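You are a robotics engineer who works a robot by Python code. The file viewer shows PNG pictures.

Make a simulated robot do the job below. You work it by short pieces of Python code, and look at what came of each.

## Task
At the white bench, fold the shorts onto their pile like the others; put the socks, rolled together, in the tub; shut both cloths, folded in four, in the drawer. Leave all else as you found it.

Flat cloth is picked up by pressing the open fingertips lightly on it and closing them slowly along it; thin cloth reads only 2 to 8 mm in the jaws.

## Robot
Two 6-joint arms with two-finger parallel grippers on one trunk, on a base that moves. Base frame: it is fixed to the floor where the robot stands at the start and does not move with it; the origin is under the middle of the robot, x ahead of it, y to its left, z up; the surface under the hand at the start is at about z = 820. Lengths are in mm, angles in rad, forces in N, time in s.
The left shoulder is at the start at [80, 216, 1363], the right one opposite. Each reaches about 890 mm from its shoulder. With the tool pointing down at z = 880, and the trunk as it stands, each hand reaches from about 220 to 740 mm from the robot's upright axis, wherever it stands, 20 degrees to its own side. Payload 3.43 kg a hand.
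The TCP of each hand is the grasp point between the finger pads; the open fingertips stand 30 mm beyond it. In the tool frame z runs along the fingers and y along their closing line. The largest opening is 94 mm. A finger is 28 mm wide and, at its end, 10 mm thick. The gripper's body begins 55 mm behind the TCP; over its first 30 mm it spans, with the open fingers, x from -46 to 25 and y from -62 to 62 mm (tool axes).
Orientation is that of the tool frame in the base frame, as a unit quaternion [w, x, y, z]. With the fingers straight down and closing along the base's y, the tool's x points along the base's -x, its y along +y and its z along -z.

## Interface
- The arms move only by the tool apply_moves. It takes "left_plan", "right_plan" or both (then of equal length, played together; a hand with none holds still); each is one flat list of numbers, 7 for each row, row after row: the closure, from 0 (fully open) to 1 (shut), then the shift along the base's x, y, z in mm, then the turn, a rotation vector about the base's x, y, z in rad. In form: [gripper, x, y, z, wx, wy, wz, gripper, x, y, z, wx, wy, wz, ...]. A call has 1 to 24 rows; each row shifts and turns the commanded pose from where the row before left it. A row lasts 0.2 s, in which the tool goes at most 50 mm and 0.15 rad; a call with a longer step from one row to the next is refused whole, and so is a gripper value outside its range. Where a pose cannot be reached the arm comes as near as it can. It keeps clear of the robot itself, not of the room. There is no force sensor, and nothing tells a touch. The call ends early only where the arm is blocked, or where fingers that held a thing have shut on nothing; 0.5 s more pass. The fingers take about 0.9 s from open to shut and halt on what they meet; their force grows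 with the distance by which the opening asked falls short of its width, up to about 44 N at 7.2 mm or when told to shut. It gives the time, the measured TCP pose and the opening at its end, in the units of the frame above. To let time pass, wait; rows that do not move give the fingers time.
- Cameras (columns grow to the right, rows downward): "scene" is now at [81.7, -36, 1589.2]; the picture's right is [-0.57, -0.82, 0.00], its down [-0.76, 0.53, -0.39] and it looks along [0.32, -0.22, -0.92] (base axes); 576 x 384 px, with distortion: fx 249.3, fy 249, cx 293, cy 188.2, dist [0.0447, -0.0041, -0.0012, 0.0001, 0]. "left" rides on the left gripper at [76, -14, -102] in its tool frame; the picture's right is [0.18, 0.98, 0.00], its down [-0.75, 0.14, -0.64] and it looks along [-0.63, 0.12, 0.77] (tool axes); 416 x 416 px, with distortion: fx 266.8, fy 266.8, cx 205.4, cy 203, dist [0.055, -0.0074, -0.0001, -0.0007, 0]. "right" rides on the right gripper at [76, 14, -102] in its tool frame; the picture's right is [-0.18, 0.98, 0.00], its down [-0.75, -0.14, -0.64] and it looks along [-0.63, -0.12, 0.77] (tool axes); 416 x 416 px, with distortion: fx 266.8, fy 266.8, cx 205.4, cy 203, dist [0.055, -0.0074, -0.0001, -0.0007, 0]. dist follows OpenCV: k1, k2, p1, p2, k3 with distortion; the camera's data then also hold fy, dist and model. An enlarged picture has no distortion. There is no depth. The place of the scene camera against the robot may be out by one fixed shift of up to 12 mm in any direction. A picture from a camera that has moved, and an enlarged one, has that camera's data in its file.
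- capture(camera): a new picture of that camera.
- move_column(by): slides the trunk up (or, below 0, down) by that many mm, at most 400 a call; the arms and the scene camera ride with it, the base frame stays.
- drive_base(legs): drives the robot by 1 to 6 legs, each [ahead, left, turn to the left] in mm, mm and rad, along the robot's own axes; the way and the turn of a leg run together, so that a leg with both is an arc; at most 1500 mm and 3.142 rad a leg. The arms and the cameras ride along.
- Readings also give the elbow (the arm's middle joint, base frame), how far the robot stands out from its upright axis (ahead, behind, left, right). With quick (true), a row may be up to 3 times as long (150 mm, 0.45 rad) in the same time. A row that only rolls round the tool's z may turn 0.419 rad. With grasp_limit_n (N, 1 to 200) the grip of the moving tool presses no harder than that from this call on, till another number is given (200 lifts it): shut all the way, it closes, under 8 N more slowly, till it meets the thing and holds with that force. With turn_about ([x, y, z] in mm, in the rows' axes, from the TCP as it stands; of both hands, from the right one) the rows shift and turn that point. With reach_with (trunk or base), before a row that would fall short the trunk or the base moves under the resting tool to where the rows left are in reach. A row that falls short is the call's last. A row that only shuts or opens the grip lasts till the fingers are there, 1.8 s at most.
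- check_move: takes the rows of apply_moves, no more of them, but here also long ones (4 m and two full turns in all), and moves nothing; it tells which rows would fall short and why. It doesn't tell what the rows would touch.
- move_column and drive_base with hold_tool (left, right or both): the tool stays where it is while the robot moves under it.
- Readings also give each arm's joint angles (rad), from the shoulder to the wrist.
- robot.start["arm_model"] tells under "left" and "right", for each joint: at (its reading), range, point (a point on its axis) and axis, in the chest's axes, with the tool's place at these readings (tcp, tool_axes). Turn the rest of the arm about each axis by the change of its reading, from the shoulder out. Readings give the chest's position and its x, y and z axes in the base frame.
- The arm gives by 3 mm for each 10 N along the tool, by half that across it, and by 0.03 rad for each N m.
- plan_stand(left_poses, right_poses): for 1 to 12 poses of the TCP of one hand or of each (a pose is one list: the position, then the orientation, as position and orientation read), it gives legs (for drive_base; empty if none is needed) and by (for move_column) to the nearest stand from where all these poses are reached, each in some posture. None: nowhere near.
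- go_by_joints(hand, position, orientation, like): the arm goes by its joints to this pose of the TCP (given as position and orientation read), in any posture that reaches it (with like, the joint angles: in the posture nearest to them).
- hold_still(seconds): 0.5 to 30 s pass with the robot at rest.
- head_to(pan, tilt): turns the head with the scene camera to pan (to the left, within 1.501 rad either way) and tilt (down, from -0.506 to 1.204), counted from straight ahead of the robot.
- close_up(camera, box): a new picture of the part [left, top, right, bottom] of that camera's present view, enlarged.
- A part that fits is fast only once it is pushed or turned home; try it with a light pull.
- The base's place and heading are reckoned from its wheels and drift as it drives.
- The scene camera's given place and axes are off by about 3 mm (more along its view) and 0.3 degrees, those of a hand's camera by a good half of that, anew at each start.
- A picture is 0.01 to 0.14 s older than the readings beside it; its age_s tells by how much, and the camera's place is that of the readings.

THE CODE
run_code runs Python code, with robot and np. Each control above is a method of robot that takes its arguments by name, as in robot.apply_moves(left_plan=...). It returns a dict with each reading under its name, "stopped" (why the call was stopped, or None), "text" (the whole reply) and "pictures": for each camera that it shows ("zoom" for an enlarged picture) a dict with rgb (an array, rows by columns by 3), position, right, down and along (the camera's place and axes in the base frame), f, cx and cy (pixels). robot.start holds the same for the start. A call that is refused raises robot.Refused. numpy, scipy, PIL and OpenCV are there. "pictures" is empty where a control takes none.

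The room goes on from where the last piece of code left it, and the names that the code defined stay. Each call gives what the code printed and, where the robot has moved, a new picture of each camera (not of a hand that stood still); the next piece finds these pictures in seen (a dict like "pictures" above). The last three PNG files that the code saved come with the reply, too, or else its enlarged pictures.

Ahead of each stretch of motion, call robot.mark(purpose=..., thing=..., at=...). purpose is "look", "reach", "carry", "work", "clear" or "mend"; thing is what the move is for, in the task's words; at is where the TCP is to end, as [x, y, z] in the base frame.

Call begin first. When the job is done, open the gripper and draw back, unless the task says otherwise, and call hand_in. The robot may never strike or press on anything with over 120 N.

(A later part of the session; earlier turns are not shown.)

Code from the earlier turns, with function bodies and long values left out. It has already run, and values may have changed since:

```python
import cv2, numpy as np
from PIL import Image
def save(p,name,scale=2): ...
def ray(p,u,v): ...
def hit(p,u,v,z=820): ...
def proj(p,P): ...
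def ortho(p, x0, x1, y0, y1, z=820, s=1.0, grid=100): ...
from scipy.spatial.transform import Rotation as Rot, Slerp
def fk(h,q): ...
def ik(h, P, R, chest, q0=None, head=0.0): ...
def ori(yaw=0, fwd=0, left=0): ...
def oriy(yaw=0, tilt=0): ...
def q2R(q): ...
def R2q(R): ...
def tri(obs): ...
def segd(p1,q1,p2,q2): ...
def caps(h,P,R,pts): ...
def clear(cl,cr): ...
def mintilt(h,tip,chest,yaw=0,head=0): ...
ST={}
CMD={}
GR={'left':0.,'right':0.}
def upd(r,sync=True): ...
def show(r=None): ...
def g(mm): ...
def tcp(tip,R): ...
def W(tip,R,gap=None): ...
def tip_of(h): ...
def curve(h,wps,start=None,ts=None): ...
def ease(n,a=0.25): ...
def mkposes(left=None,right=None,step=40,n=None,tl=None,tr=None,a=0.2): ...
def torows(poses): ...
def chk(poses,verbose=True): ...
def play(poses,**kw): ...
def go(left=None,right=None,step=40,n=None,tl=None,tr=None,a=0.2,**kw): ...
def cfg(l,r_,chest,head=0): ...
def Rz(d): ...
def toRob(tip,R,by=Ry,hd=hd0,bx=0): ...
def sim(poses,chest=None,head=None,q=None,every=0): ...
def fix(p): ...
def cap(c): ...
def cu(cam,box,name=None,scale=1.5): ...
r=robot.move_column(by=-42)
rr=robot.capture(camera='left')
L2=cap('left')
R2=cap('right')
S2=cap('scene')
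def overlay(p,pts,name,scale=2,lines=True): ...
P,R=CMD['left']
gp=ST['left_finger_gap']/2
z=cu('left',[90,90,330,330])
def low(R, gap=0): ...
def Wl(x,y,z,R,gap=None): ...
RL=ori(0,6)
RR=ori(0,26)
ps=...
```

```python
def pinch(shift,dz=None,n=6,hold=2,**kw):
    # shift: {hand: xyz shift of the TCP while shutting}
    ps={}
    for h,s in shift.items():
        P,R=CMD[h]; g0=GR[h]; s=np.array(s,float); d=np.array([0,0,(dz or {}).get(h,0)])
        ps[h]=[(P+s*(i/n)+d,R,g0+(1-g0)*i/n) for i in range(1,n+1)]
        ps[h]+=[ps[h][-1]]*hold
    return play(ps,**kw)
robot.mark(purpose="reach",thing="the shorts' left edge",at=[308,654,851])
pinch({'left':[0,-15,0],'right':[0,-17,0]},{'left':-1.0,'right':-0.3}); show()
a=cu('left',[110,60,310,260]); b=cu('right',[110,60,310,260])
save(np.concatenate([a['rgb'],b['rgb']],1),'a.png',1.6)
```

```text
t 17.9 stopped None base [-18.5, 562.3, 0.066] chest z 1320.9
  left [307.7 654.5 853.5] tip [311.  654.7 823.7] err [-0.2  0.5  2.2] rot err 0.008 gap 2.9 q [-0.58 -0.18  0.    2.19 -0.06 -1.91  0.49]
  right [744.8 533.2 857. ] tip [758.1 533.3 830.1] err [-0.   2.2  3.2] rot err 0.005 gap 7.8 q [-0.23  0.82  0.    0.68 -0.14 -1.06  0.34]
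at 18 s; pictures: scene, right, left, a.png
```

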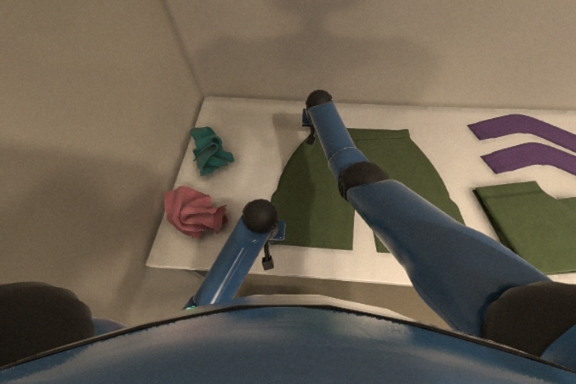

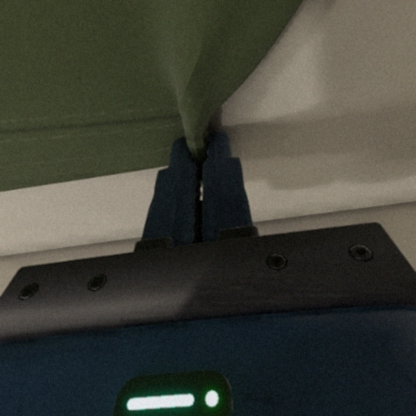

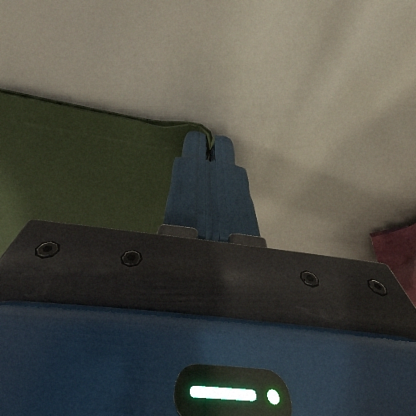

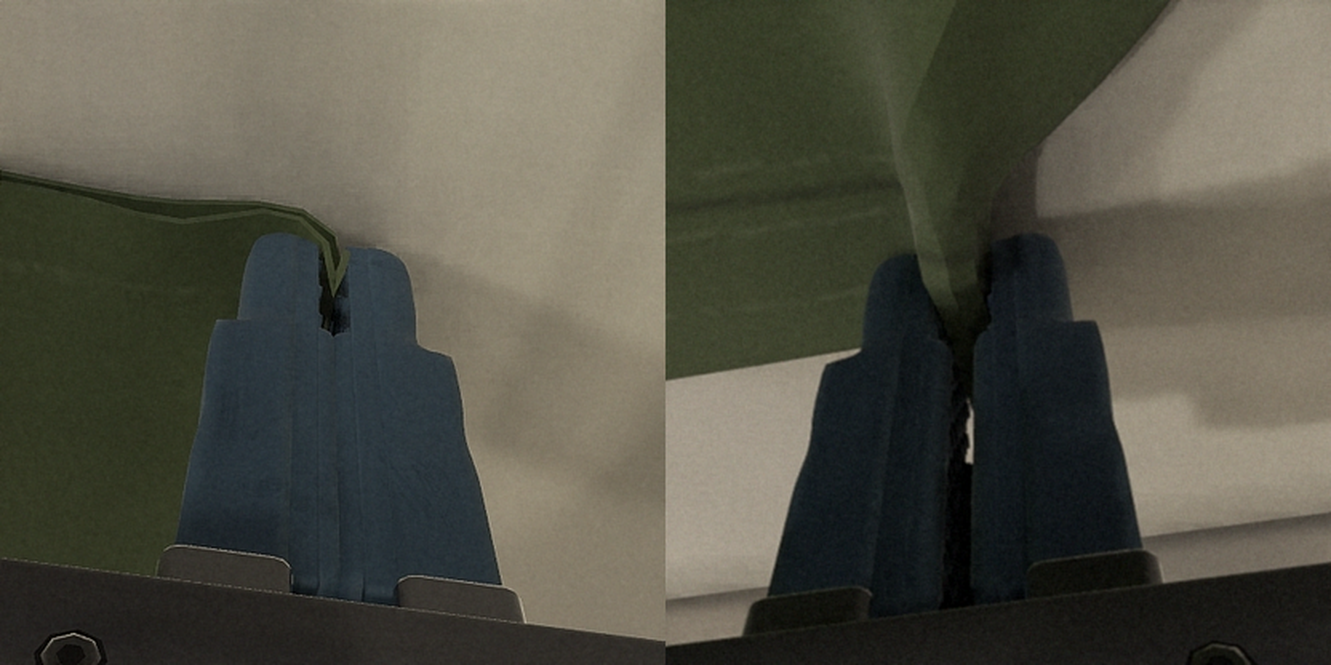

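```python
def base(): return np.array(ST['robot x, y, heading'],float)
def leg_to(x,y,th):
    b=base(); d=Rot.from_rotvec([0,0,-b[2]]).as_matrix()[:2,:2]@(np.array([x,y])-b[:2]); t=th-b[2]
    V=np.eye(2) if abs(t)<1e-6 else np.array([[np.sin(t),-(1-np.cos(t))],[1-np.cos(t),np.sin(t)]])/t
    v=np.linalg.solve(V,d); return [float(v[0]),float(v[1]),float(t)]
b0=base()
La=W([318,560,975],ori(0,38,0)); Ra=W([750,500,888],ori(0,27,14))
cfg(La,Ra,[b0[0],b0[1],1321],b0[2])
for dl in (11,14,17):
    Q=Rz(dl); tf=np.array([750,500,0.]); tn=np.array([318,560,0.]); bb=np.array([b0[0],b0[1],0])
    nb=np.array([745,238,0])-Q@(tf-bb); hd=b0[2]+np.radians(dl)
    print(dl,'base',nb.round(),'near',(nb+Q@(tn-bb)).round())
    for lf in(0,10):
        cfg(W([311,86,832],ori(0,8,lf)),W([757,205,840],ori(0,28,30)),[nb[0],nb[1],1321],hd)
```

```text
left 0.0 [-1.12 -0.08  2.45 -0.61 -1.94  0.7 ] right 0.0 [-0.1   0.69  1.08  0.17 -1.27  0.15] clear 40
11 base [-21. 153.   0.] near [309. 214.   0.]
left 0.0 [-1.07  0.18  1.81 -0.11 -1.89  0.78] right 0.0 [ 0.03  0.61  0.99  0.44 -1.02  0.11] clear -21
left 0.0 [-1.14  0.25  1.69 -0.24 -1.98  0.79] right 0.0 [ 0.03  0.61  0.99  0.44 -1.02  0.11] clear -52
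14 base [-16. 113.   0.] near [311. 192.   0.]
left 0.0 [-1.04  0.12  1.89 -0.1  -1.9   0.7 ] right 0.0 [ 0.01  0.58  1.03  0.4  -1.01  0.19] clear 0
left 0.0 [-1.12  0.19  1.78 -0.24 -1.99  0.71] right 0.0 [ 0.01  0.58  1.03  0.4  -1.01  0.19] clear -34
17 base [-8. 73.  0.] near [314. 169.   0.]
left 0.0 [-1.01  0.06  1.96 -0.09 -1.9   0.61] right 0.0 [ 0.    0.56  1.07  0.35 -1.    0.27] clear 22
left 0.0 [-1.09  0.12  1.86 -0.24 -1.99  0.63] right 0.0 [ 0.    0.56  1.07  0.35 -1.    0.27] clear -13
at 18 s; pictures: none, as the robot has not moved
```

```python
La=W([318,565,970],ori(0,38,0)); Ra=W([750,505,880],ori(0,27,14))
ps=mkposes(left=[W([312,640,865],ori(0,15)),La],right=[W([756,526,848],ori(0,26,4)),Ra],step=28,tl=[.3,1],tr=[.3,1])
sim(ps,every=3); c=chk(ps)
if 'every row' in c['text']:
    robot.mark(purpose="work",thing="fold the shorts lengthwise",at=[311,86,866])
    play(ps); show()
    save(cap('scene'),'a.png')
```

```text
0 [0.0, 0.0] 123 [-0.59 -0.19  2.2  -0.07 -1.9   0.5 ] [-0.22  0.82  0.68 -0.13 -1.06  0.32]
3 [0.0, 0.0] 102 [-0.76 -0.21  2.37 -0.23 -1.9   0.6 ] [-0.18  0.75  0.89 -0.01 -1.17  0.24]
6 [0.0, 0.0] 57 [-1.03 -0.14  2.45 -0.49 -1.91  0.7 ] [-0.12  0.7   1.03  0.12 -1.23  0.17]
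8 [0.0, 0.0] 40 [-1.12 -0.09  2.44 -0.61 -1.92  0.71] [-0.09  0.68  1.07  0.17 -1.24  0.15]
rows 9 worst ik err 0 min clearance 40 lowest elbow 957
check: 9 rows; left hand would fall short: row 8, 9 (row 8: the arm would meet the robot's body; short by 16.0 mm and 0.052 rad; no clear posture reaches the last pose from here; it does with the base -100.0 mm ahead and 0.0 to the left; it does with the tool turned by [-0.209, 0.0, -0.157] rad about the base axes; with reach_with the robot looks for a place from which the rows are in reach)
at 18 s; pictures: scene
```

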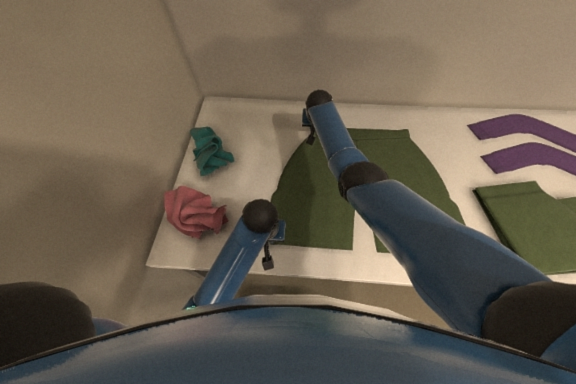

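```python
for La in [W([324,570,962],ori(0,34,-10)),W([328,572,955],ori(0,32,-12)),W([330,578,945],ori(0,30,-12))]:
    ps=mkposes(left=[W([313,640,865],ori(0,14,-2)),La],right=[W([756,526,848],ori(0,26,4)),Ra],step=28,tl=[.3,1],tr=[.3,1])
    sim(ps); c=chk(ps)
    if 'every row' in c['text']:
        robot.mark(purpose="work",thing="fold the shorts lengthwise",at=[311,86,866])
        play(ps); show()
        save(cap('scene'),'a.png'); break
```

```text
rows 8 worst ik err 0 min clearance 59 lowest elbow 957
check: 8 rows; every row is in reach
t 20.0 stopped None base [-18.5, 562.3, 0.066] chest z 1320.9
  left [307.2 575.2 986.4] tip [323.9 570.2 962. ] err [-0.1  0.3 -0. ] rot err 0.002 gap 2.9 q [-0.96 -0.16  0.    2.51 -0.35 -1.8   0.72]
  right [736.8 498.4 905.8] tip [750.3 505.3 879.9] err [ 0.3  0.4 -0.1] rot err 0.004 gap 7.3 q [-0.1   0.68  0.    1.08  0.16 -1.25  0.16]
at 20 s; pictures: scene, right, left, a.png
```

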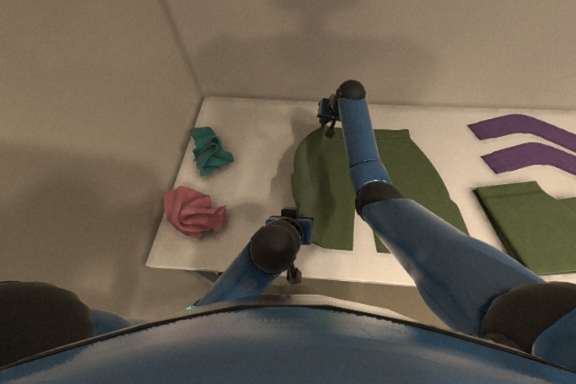

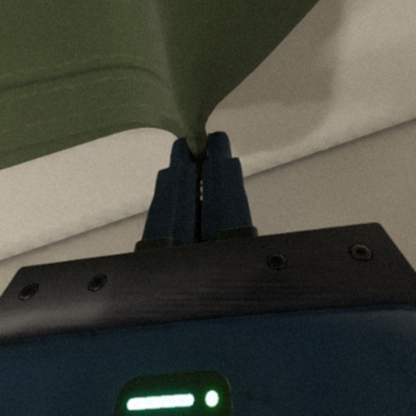

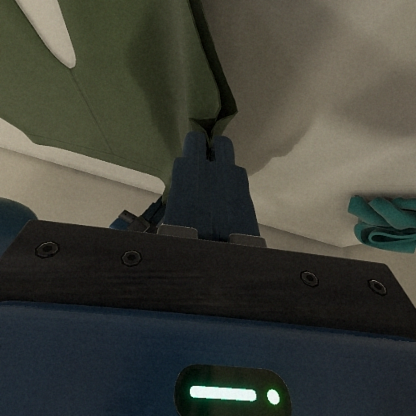

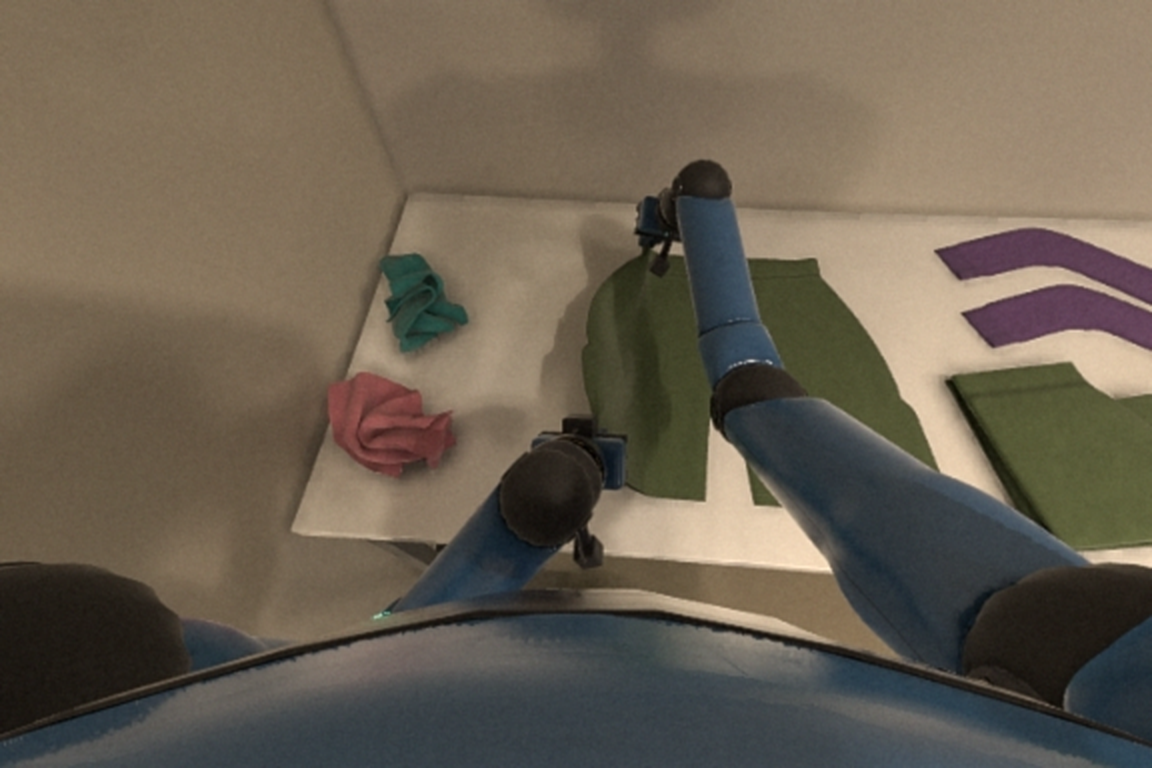

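```python
b0=base(); dl=16; Q=Rz(dl); tf=tip_of('right')*[1,1,0]; tn=tip_of('left')*[1,1,0]; bb=np.array([b0[0],b0[1],0])
nb=np.array([747,232,0])-Q@(tf-bb); hd=b0[2]+np.radians(dl)
print('base',nb.round(),'near',(nb+Q@(tn-bb)).round()); lg=leg_to(nb[0],nb[1],hd); print(lg)
cfg(W([311,86,836],ori(0,8,-8)),W([757,205,848],ori(0,28,30)),[nb[0],nb[1],1321],hd)
r=robot.drive_base(legs=[lg]); upd(r); show()
S=cap('scene'); save(S,'a.png'); save(ortho(S,150,950,-350,750,z=822,s=1),'b.png',1)
```

```text
base [-8. 75.  0.] near [320. 177.   0.]
[-88.9891634441924, -480.5877223172358, 0.2792526803190927]
left 0.0 [-0.93  0.    2.03  0.04 -1.84  0.6 ] right 0.0 [-0.02  0.57  1.08  0.35 -1.02  0.27] clear 35
t 23.6 stopped None base [-2.9, 71.5, 0.333] chest z 1320.9
  left [306.7 165.9 986. ] tip [324.1 165.5 961.6] err [0. 0. 0.] rot err 0.0 gap 2.7 q [-0.96 -0.17  0.    2.51 -0.34 -1.8   0.72]
  right [741.2 205.5 905.7] tip [752.4 215.6 879.8] err [0. 0. 0.] rot err 0.0 gap 7.3 q [-0.1   0.68  0.    1.08  0.16 -1.25  0.16]
at 24 s; pictures: scene, right, left, a.png, b.png
```

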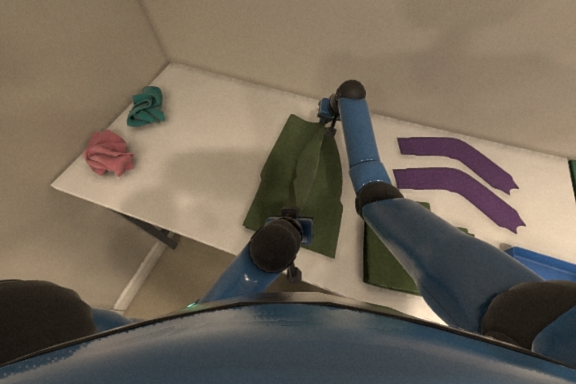

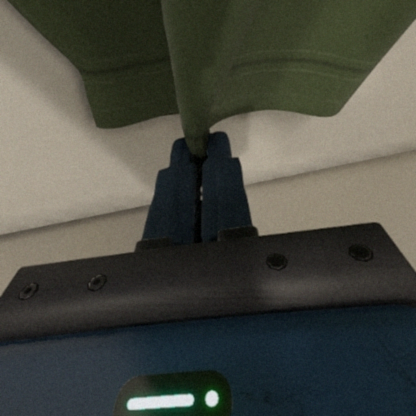

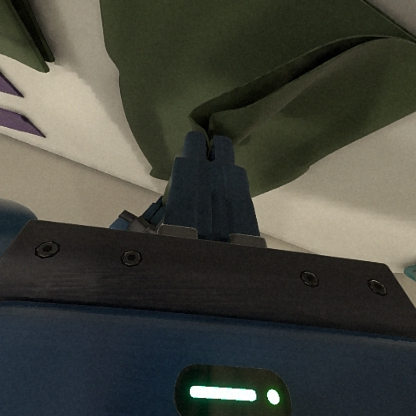

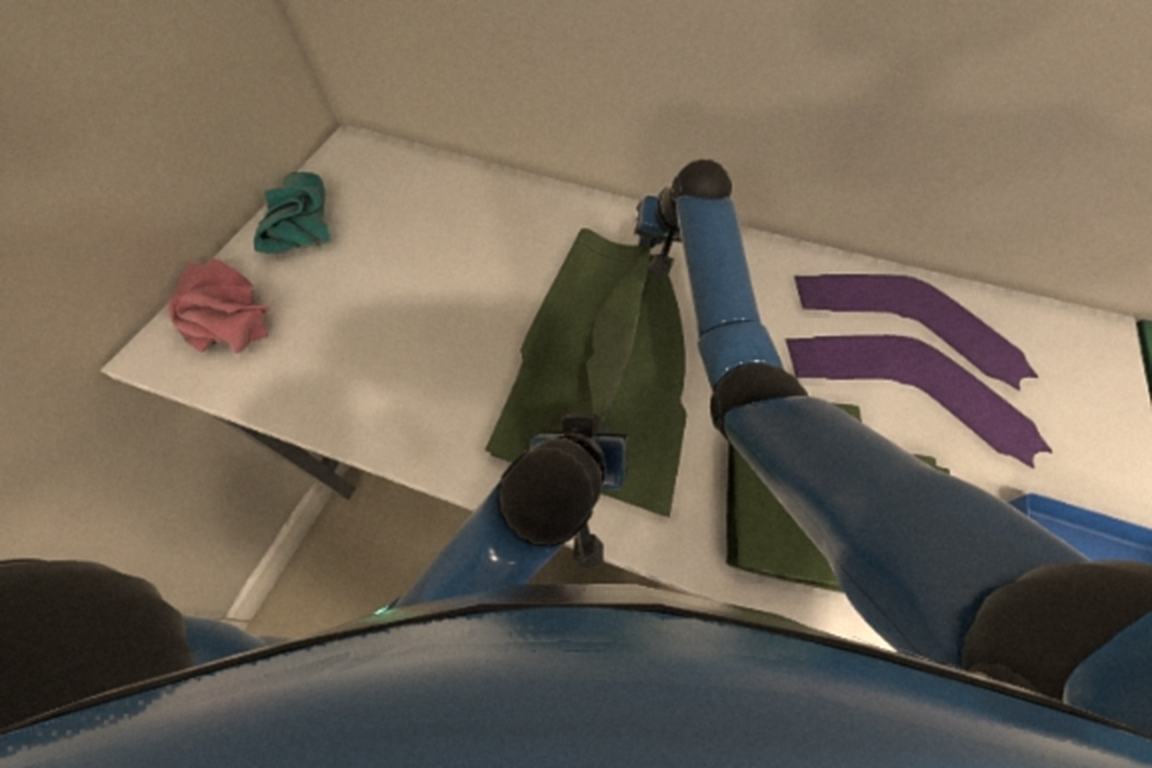

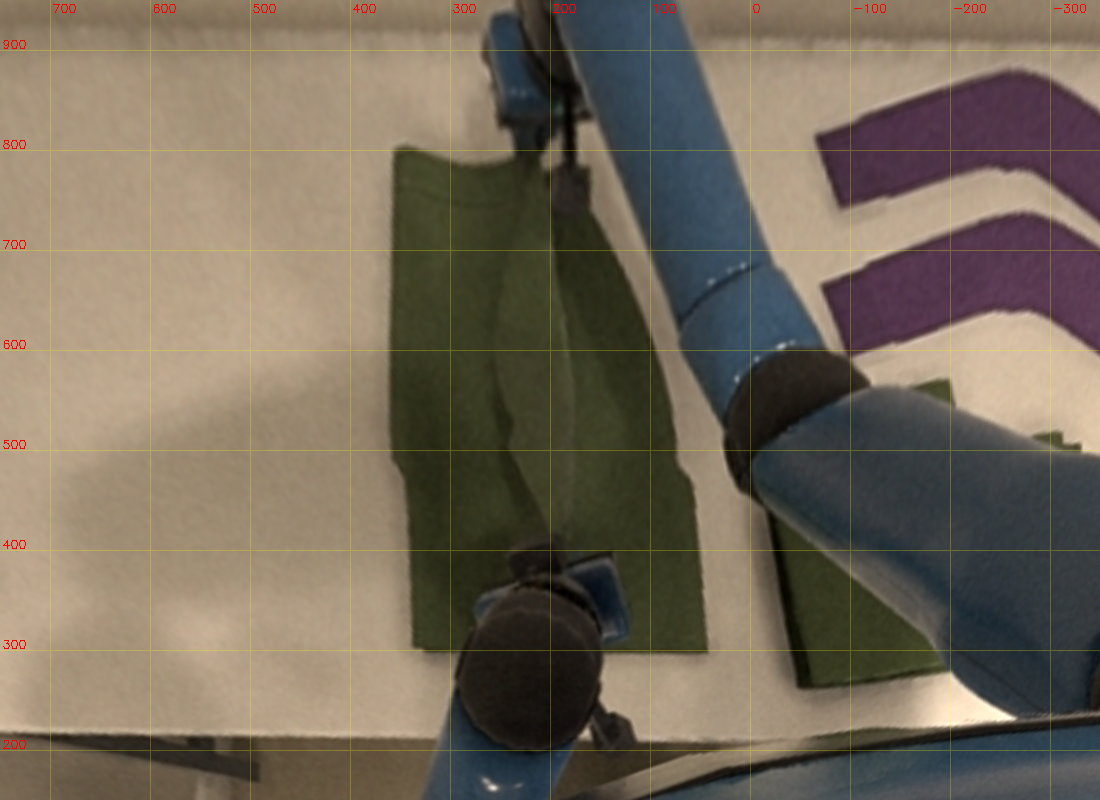

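```python
L3=cap('left'); R3=cap('right')
save(np.concatenate([ortho(L3,230,630,-20,400,z=823,s=1.8,grid=50),ortho(R3,520,920,0,420,z=823,s=1.8,grid=50)],1),'a.png',1)
z=cu('scene',[230,100,370,270],'b.png',2)
```

```text
at 24 s; pictures: a.png, b.png
```

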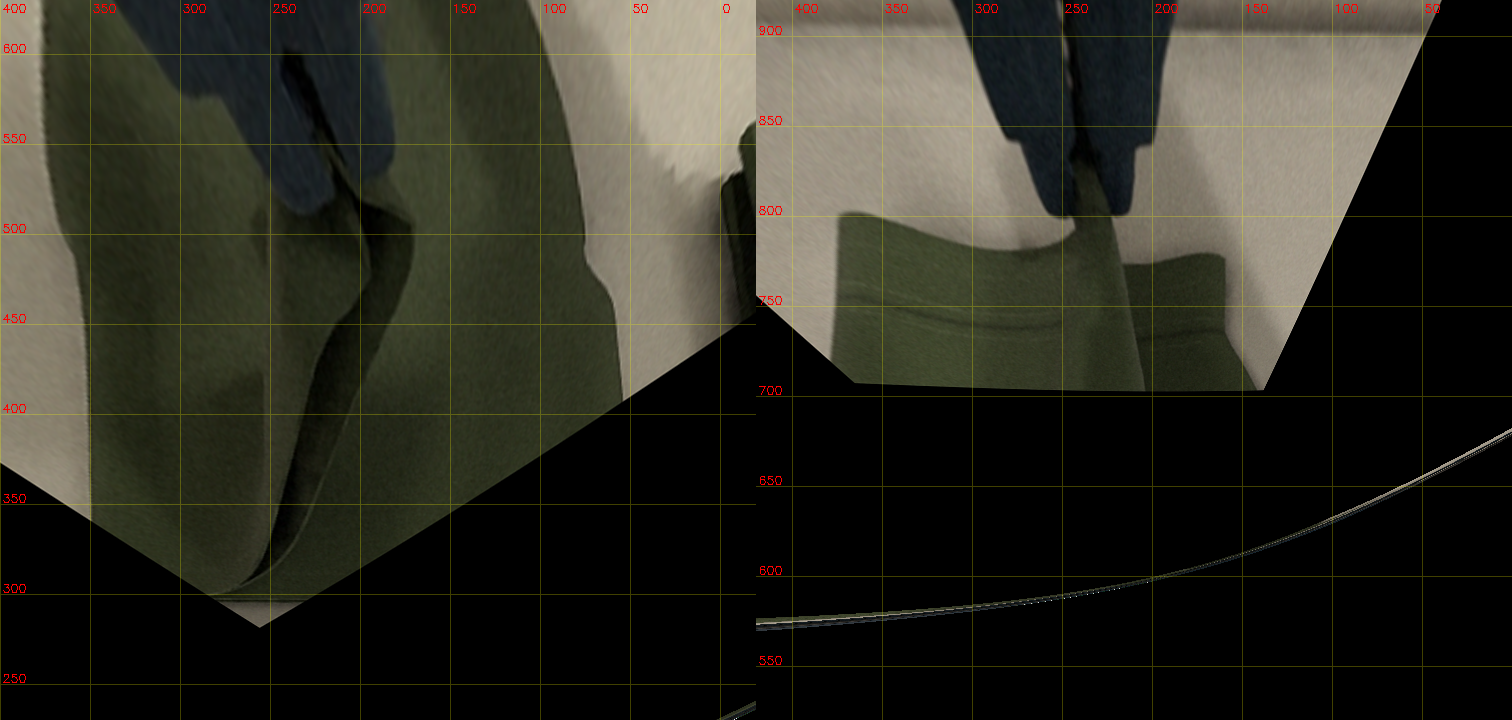

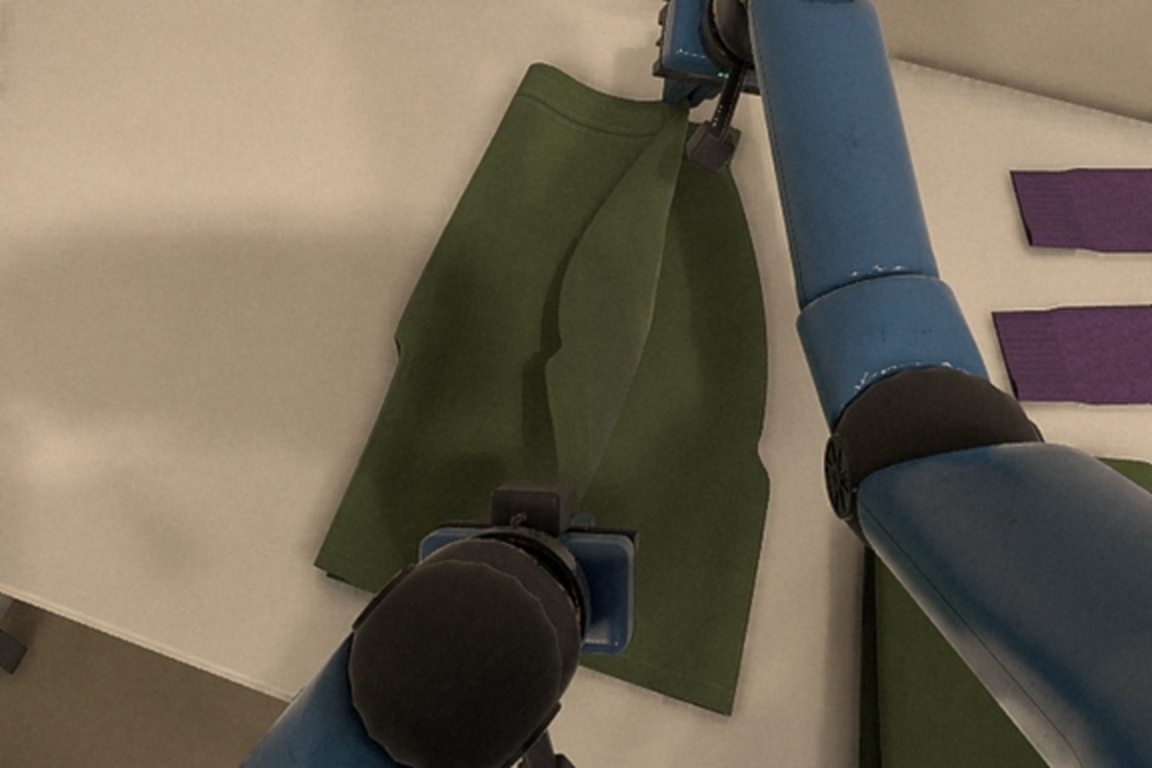

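```python
Lb=W([316,79,838],ori(0,8,-4)); Rb=W([760,192,848],ori(0,26,36))
ps=mkposes(left=[W([320,112,895],ori(0,22,-8)),Lb],right=[W([756,201,866],ori(0,26,25)),Rb],step=25)
sim(ps,every=3); c=chk(ps)
if 'every row' in c['text']:
    play(ps); show()
    z=cu('scene',[230,100,400,270],'b.png',2)
```

```text
0 [0.0, 0.0] 57 [-0.96 -0.16  2.5  -0.33 -1.8   0.71] [-0.1   0.67  1.08  0.16 -1.24  0.16]
3 [0.0, 0.0] 40 [-0.94 -0.13  2.38 -0.18 -1.8   0.62] [-0.07  0.63  1.11  0.21 -1.19  0.28]
6 [0.0, 0.0] 29 [-0.95 -0.04  2.18 -0.08 -1.84  0.59] [-0.02  0.59  1.11  0.34 -1.1   0.3 ]
9 [0.0, 0.0] 37 [-0.97  0.04  2.   -0.03 -1.88  0.62] [ 0.03  0.57  1.05  0.51 -1.02  0.17]
rows 10 worst ik err 0 min clearance 29 lowest elbow 957
check: 10 rows; every row is in reach
t 26.6 stopped None base [-2.8, 71.3, 0.333] chest z 1320.9
  left [311.7  79.7 868.3] tip [315.9  77.5 838.7] err [-0.1 -1.4  0.7] rot err 0.003 gap 2.7 q [-0.97  0.04  0.    2.   -0.03 -1.89  0.62]
  right [748.2 173.6 869.8] tip [760.5 190.6 848.3] err [ 0.5 -1.4  0.4] rot err 0.004 gap 7.6 q [ 0.03  0.57  0.    1.05  0.51 -1.02  0.18]
at 27 s; pictures: scene, right, left, b.png
```

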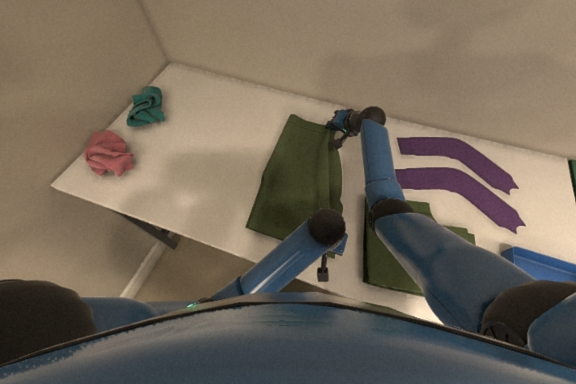

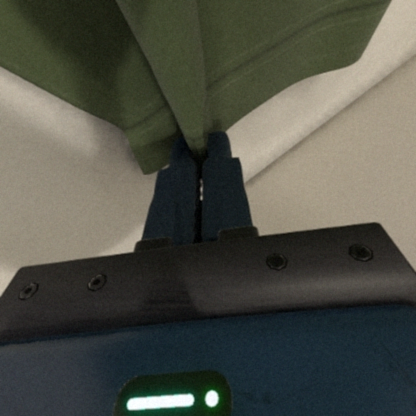

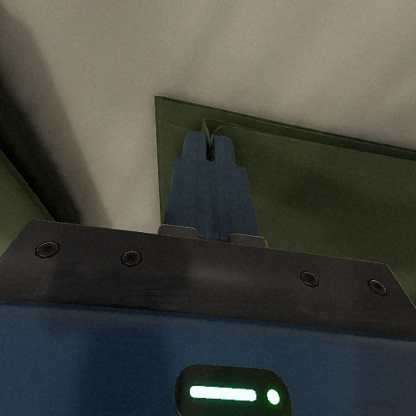

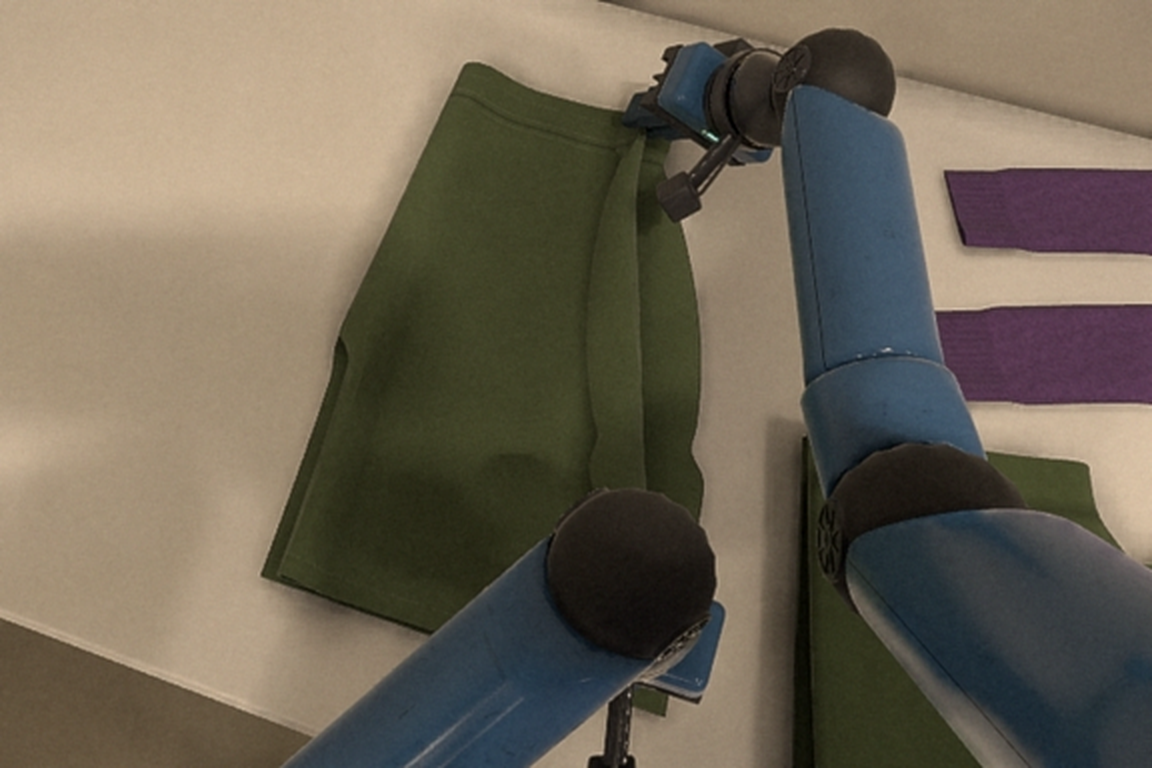

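```python
robot.mark(purpose="clear",thing="the shorts",at=[400,40,940])
ps=mkposes(left=[W([311,76,838],ori(0,8,-4),24),W([311,45,848],ori(0,8,-8),36),W([322,32,900],ori(0,16,-12),44)],
           right=[W([760,187,850],ori(0,26,36),26),W([758,158,860],ori(0,26,32),38),W([735,110,912],ori(0,26,25),44)],n=12,tl=[.3,.65,1],tr=[.3,.65,1])
sim(ps,every=3); c=chk(ps)
if 'every row' in c['text']:
    play(ps); show()
    z=cu('scene',[230,100,400,270],'b.png',2)
```

```text
0 [0.0, 0.0] 38 [-0.96  0.03  2.01 -0.03 -1.88  0.62] [ 0.03  0.57  1.05  0.51 -1.02  0.17]
3 [0.0, 0.0] 38 [-0.98  0.03  2.01 -0.03 -1.89  0.63] [ 0.03  0.57  1.06  0.51 -1.03  0.17]
6 [0.0, 0.0] 17 [-1.01  0.05  2.    0.02 -1.87  0.68] [ 0.06  0.54  1.15  0.44 -1.11  0.2 ]
9 [0.0, 0.0] -14 [-1.04  0.06  2.1  -0.01 -1.85  0.7 ] [ 0.08  0.49  1.39  0.33 -1.32  0.26]
11 [0.0, 0.0] -19 [-1.04  0.07  2.14 -0.02 -1.86  0.7 ] [ 0.09  0.48  1.48  0.3  -1.4   0.28]
rows 12 worst ik err 0 min clearance -19 lowest elbow 960
check: 12 rows; left hand would fall short: row 6, 7, 8, 9, 10, 11 (row 6: the arm would meet the robot's body; short by 6.0 mm and 0.017 rad; no clear posture reaches the last pose from here; it does with the base -100.0 mm ahead and 0.0 to the left; it does with the tool turned by [-0.244, 0.0, -0.07] rad about the base axes; with reach_with the robot looks for a place from which the rows are in reach)
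at 27 s; pictures: scene
```

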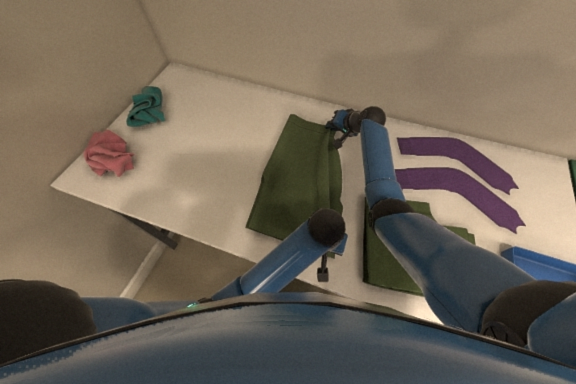

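```python
ps=mkposes(left=[W([311,76,838],ori(0,7,-7),24),W([313,48,848],ori(0,6,-19),36),W([335,62,900],ori(0,14,-20),44),W([440,330,925],ori(20,14,-4),50)],
           right=[W([760,187,850],ori(0,26,36),26),W([758,158,860],ori(0,26,32),38),W([730,100,905],ori(0,26,22),44),W([580,20,925],ori(0,16,3),50)],n=22,tl=[.15,.33,.5,1],tr=[.15,.33,.55,1],a=0.12)
sim(ps,every=3); c=chk(ps)
if 'every row' in c['text']:
    play(ps); show()
    z=cu('scene',[230,100,400,270],'b.png',2)
```

```text
0 [0.0, 0.0] 38 [-0.96  0.03  2.01 -0.02 -1.88  0.62] [ 0.03  0.57  1.05  0.51 -1.02  0.17]
3 [0.0, 0.0] 40 [-0.94  0.02  2.02  0.03 -1.87  0.62] [ 0.03  0.57  1.06  0.51 -1.03  0.17]
6 [0.0, 0.0] 26 [-0.9   0.01  2.03  0.19 -1.78  0.63] [ 0.05  0.55  1.14  0.45 -1.1   0.2 ]
9 [0.0, 0.0] 13 [-0.87  0.01  2.15  0.19 -1.8   0.62] [ 0.08  0.5   1.35  0.33 -1.29  0.25]
12 [0.0, 0.0] 38 [-0.8   0.05  2.18  0.15 -1.87  0.61] [ 0.09  0.45  1.55  0.22 -1.49  0.28]
15 [0.0, 0.0] 98 [-0.63  0.09  2.18  0.13 -1.97  0.55] [ 0.09  0.39  1.72  0.13 -1.69  0.29]
17 [1.1, 0.0] 139 [-0.47  0.13  2.16  0.12 -2.01  0.46] [ 0.08  0.33  1.85  0.06 -1.82  0.28]
18 [3.5, 0.0] 156 [-0.38  0.15  2.13  0.12 -2.01  0.4 ] [ 0.06  0.3   1.91  0.03 -1.88  0.28]
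19 [4.6, 0.0] 182 [-0.29  0.18  2.09  0.11 -2.01  0.34] [ 0.05  0.27  1.97 -0.   -1.93  0.28]
20 [4.6, 0.0] 194 [-0.23  0.21  2.06  0.11 -2.01  0.3 ] [ 0.04  0.25  2.01 -0.03 -1.97  0.28]
21 [4.5, 0.0] 198 [-0.21  0.21  2.05  0.11 -2.01  0.29] [ 0.04  0.24  2.02 -0.03 -1.98  0.28]
rows 22 worst ik err 4.6 min clearance 13 lowest elbow 959
check: 22 rows; left hand would fall short: row 19 (row 19: joint 5 at its end (1 is at the shoulder); short by 10.0 mm and 0.017 rad; the last pose is in reach with the trunk moved by 50.0 mm; with reach_with the robot looks for a place from which the rows are in reach)
at 27 s; pictures: scene
```

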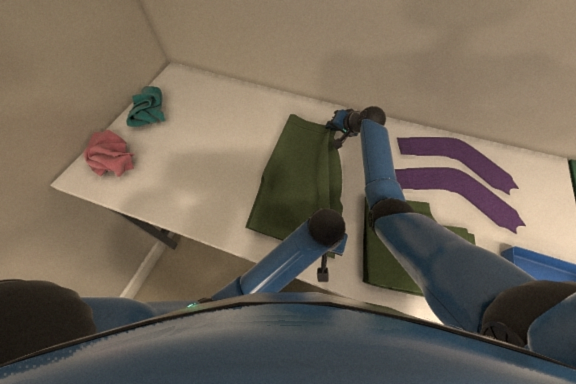

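```python
ps=mkposes(left=[W([311,76,838],ori(0,7,-7),24),W([313,48,848],ori(0,6,-19),36),W([335,62,900],ori(0,14,-20),44),W([490,370,915],ori(-45,14,0),50)],
           right=[W([760,187,850],ori(0,26,36),26),W([758,158,860],ori(0,26,32),38),W([730,100,905],ori(0,26,22),44),W([570,20,915],ori(25,16,3),50)],n=23,tl=[.15,.33,.5,1],tr=[.15,.33,.55,1],a=0.12)
sim(ps); c=chk(ps)
if 'every row' in c['text']:
    play(ps); show()
    z=cu('scene',[230,100,400,270],'b.png',2)
```

```text
17 [1.1, 0.0] 143 [-0.5   0.18  2.07  0.1  -2.01 -0.29] [ 0.09  0.35  1.79  0.11 -1.76  0.02]
rows 23 worst ik err 1.1 min clearance 13 lowest elbow 958
check: 23 rows; every row is in reach
t 32.1 stopped None base [-2.8, 71.3, 0.333] chest z 1320.9
  left [482.7 368.5 944.5] tip [490.1 368.5 915.4] err [-0.  -1.5  0.4] rot err 0.004 gap 49.8 q [-0.18  0.34  0.    1.84  0.04 -1.94 -0.92]
  right [561.6  16.8 943.5] tip [569.8  18.4 914.7] err [-0.1 -1.7 -0.3] rot err 0.003 gap 49.6 q [ 0.04  0.2   0.    2.04 -0.03 -1.96 -0.15]
at 32 s; pictures: scene, right, left, b.png
```

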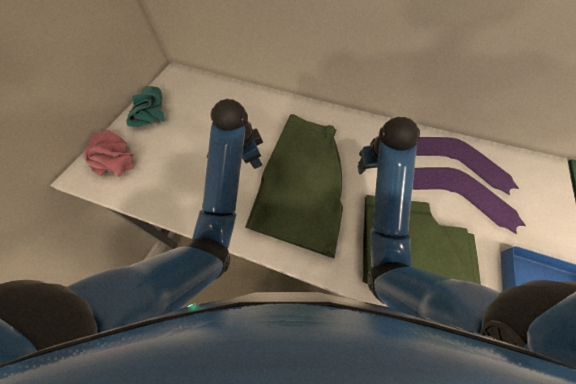

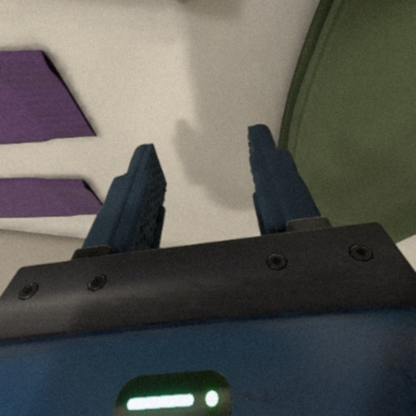

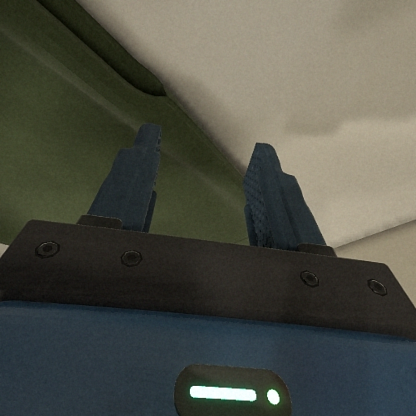

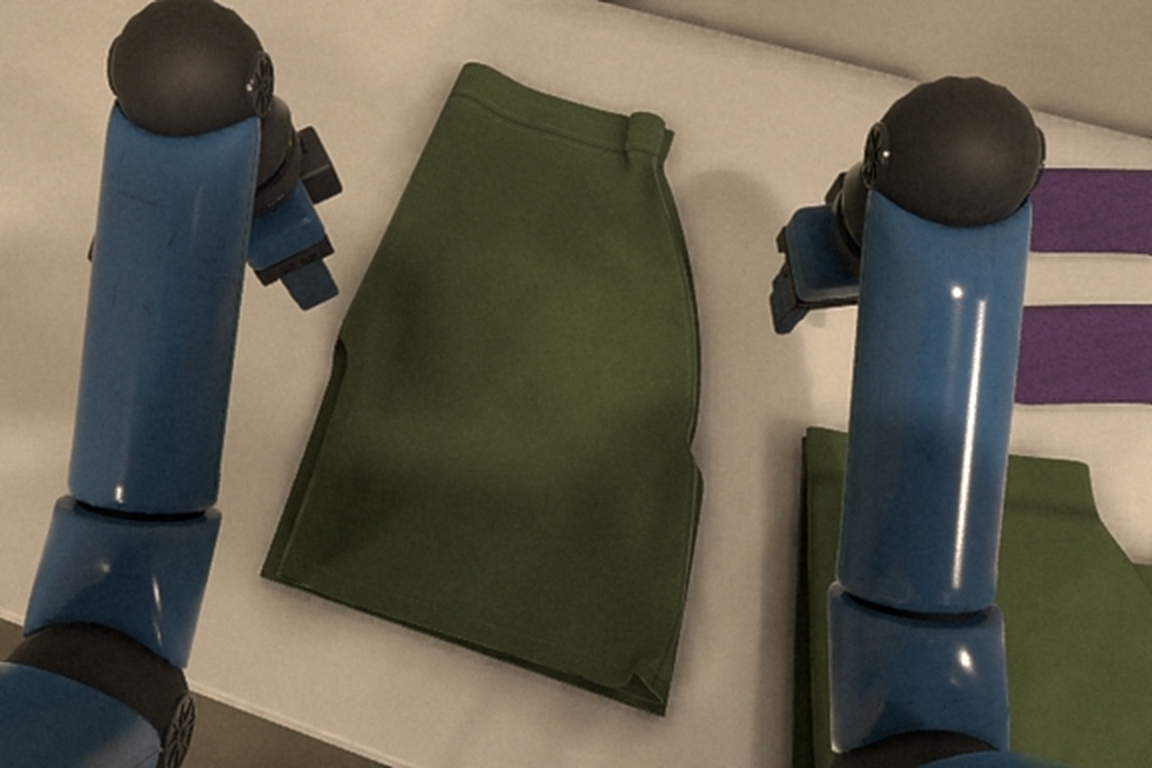

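```python
S=cap('scene'); L4=cap('left'); R4=cap('right')
zz=cu('scene',[235,105,500,300])
save(ortho(zz,230,830,-350,420,z=826,s=1.7,grid=50),'a.png',1)
a=cu('scene',[310,115,346,139]); b=cu('scene',[305,238,341,262])
save(np.concatenate([a['rgb'],b['rgb']],1),'b.png',1.2)
save(np.concatenate([ortho(L4,400,700,200,450,z=824,s=2.5,grid=50),ortho(R4,480,780,-30,220,z=824,s=2.5,grid=50)],1),'c.png',1)
```

```text
at 32 s; pictures: a.png, b.png, c.png
```

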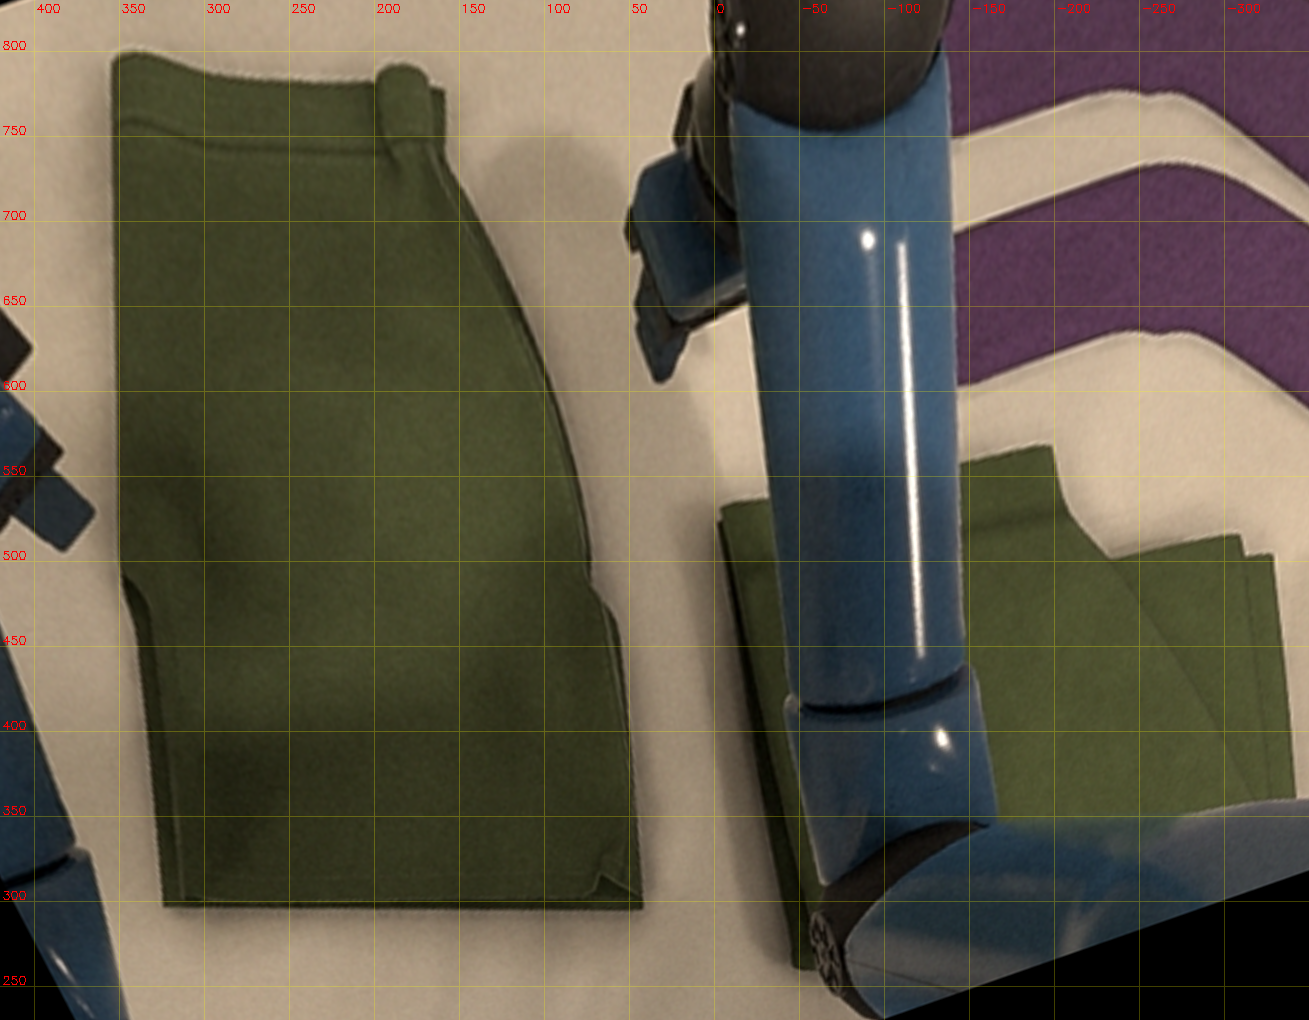

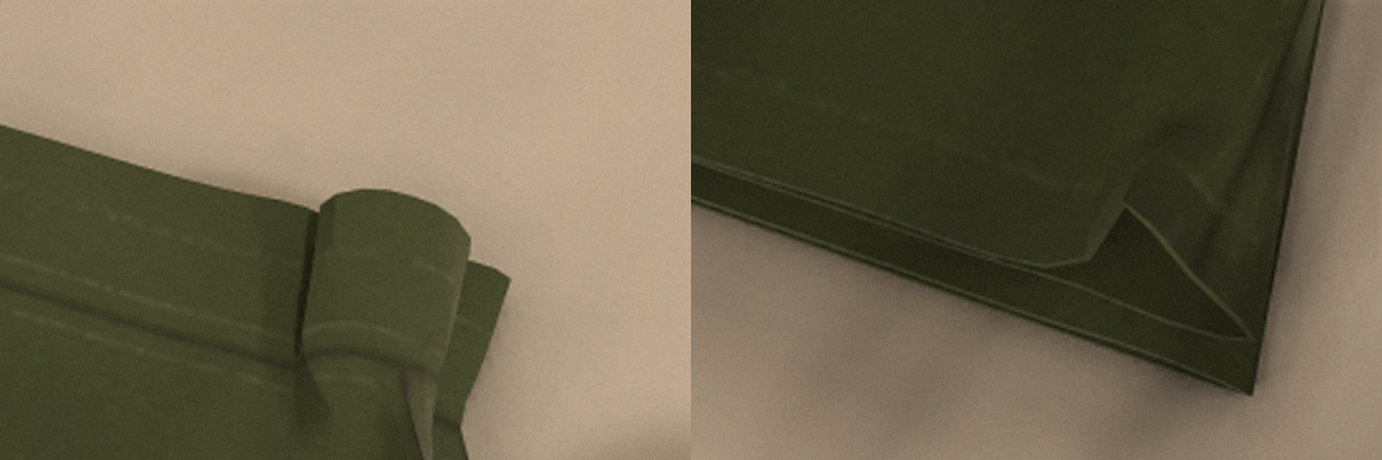

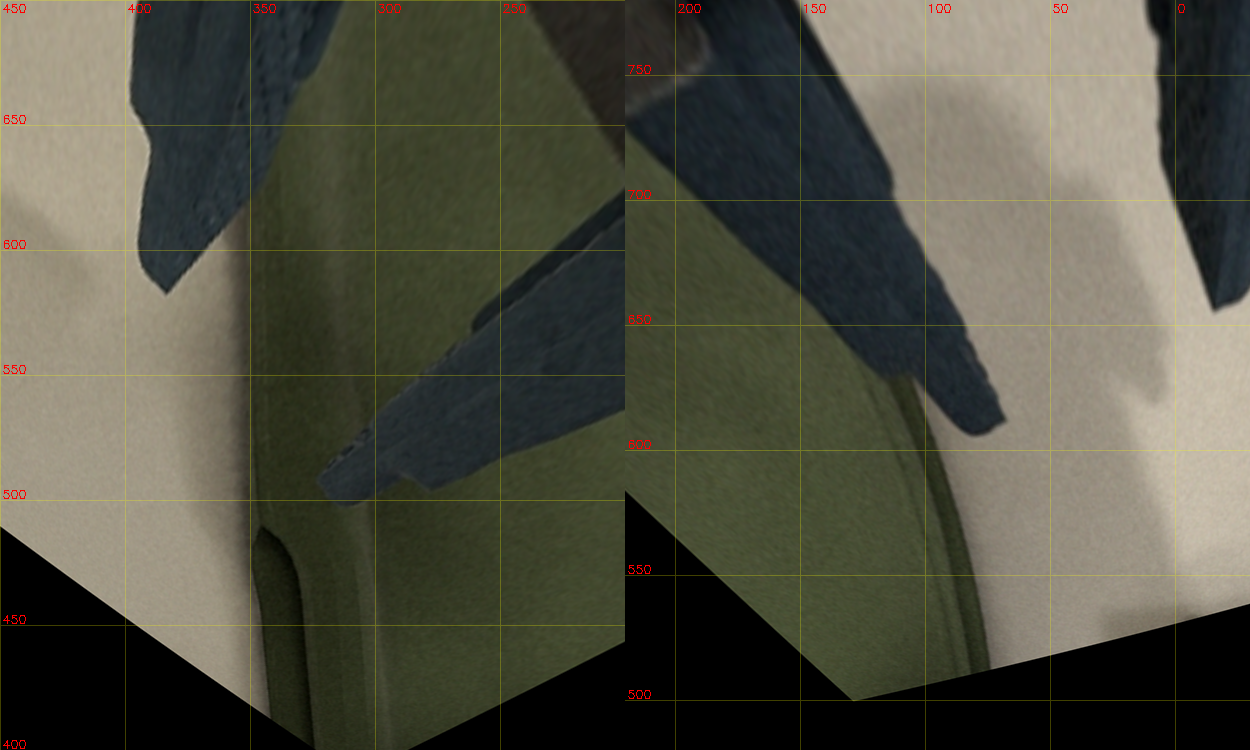

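```python
RL=ori(-90); RR=ori(90)
ps=mkposes(left=[W([512,338,865],ori(-84,3),64),W([515,333,821.5],RL,64)],right=[W([520,82,865],ori(82,3),64),W([515,92,821.5],RR,64)],step=28,tl=[.72,1],tr=[.72,1])
sim(ps,every=4); c=chk(ps)
if 'every row' in c['text']:
    robot.mark(purpose="reach",thing="the shorts' middle",at=[515,333,852])
    play(ps); show()
```

```text
0 [0.0, 0.0] 214 [-0.18  0.34  1.84  0.04 -1.94 -0.93] [ 0.02  0.2   2.04 -0.04 -1.96 -0.16]
4 [0.0, 1.3] 181 [-0.2   0.39  1.74  0.04 -1.96 -1.13] [-0.04  0.2   2.02 -0.02 -2.01 -0.41]
5 [0.0, 3.2] 174 [-0.21  0.4   1.71  0.04 -1.95 -1.19] [-0.06  0.2   2.01 -0.01 -2.01 -0.49]
6 [0.0, 4.5] 168 [-0.22  0.41  1.68  0.03 -1.95 -1.25] [-0.07  0.19  1.99 -0.01 -2.01 -0.58]
7 [0.0, 5.5] 163 [-0.23  0.42  1.64  0.03 -1.94 -1.31] [-0.09  0.19  1.97 -0.01 -2.01 -0.66]
8 [0.0, 6.0] 159 [-0.24  0.43  1.6   0.02 -1.94 -1.38] [-0.11  0.2   1.94 -0.01 -2.01 -0.75]
9 [0.0, 6.2] 157 [-0.25  0.44  1.57  0.02 -1.93 -1.44] [-0.12  0.2   1.91 -0.02 -2.01 -0.83]
10 [0.0, 6.0] 156 [-0.25  0.45  1.53  0.01 -1.92 -1.51] [-0.14  0.21  1.88 -0.02 -2.01 -0.92]
11 [0.0, 4.4] 154 [-0.26  0.46  1.49  0.   -1.91 -1.55] [-0.15  0.21  1.85 -0.02 -2.01 -0.98]
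12 [0.0, 0.5] 152 [-0.26  0.46  1.45  0.   -1.88 -1.58] [-0.15  0.22  1.82 -0.02 -2.01 -1.01]
16 [0.0, 0.0] 151 [-0.27  0.47  1.35  0.   -1.82 -1.63] [-0.16  0.21  1.73  0.   -1.95 -1.08]
rows 17 worst ik err 6.2 min clearance 151 lowest elbow 973
check: 17 rows; right hand would fall short: row 6, 9 (row 6: joint 5 at its end (1 is at the shoulder); short by 5.0 mm and 0.052 rad; another posture of the arm reaches the last pose; with reach_with the robot looks for a place from which the rows are in reach)
at 32 s; pictures: scene
```

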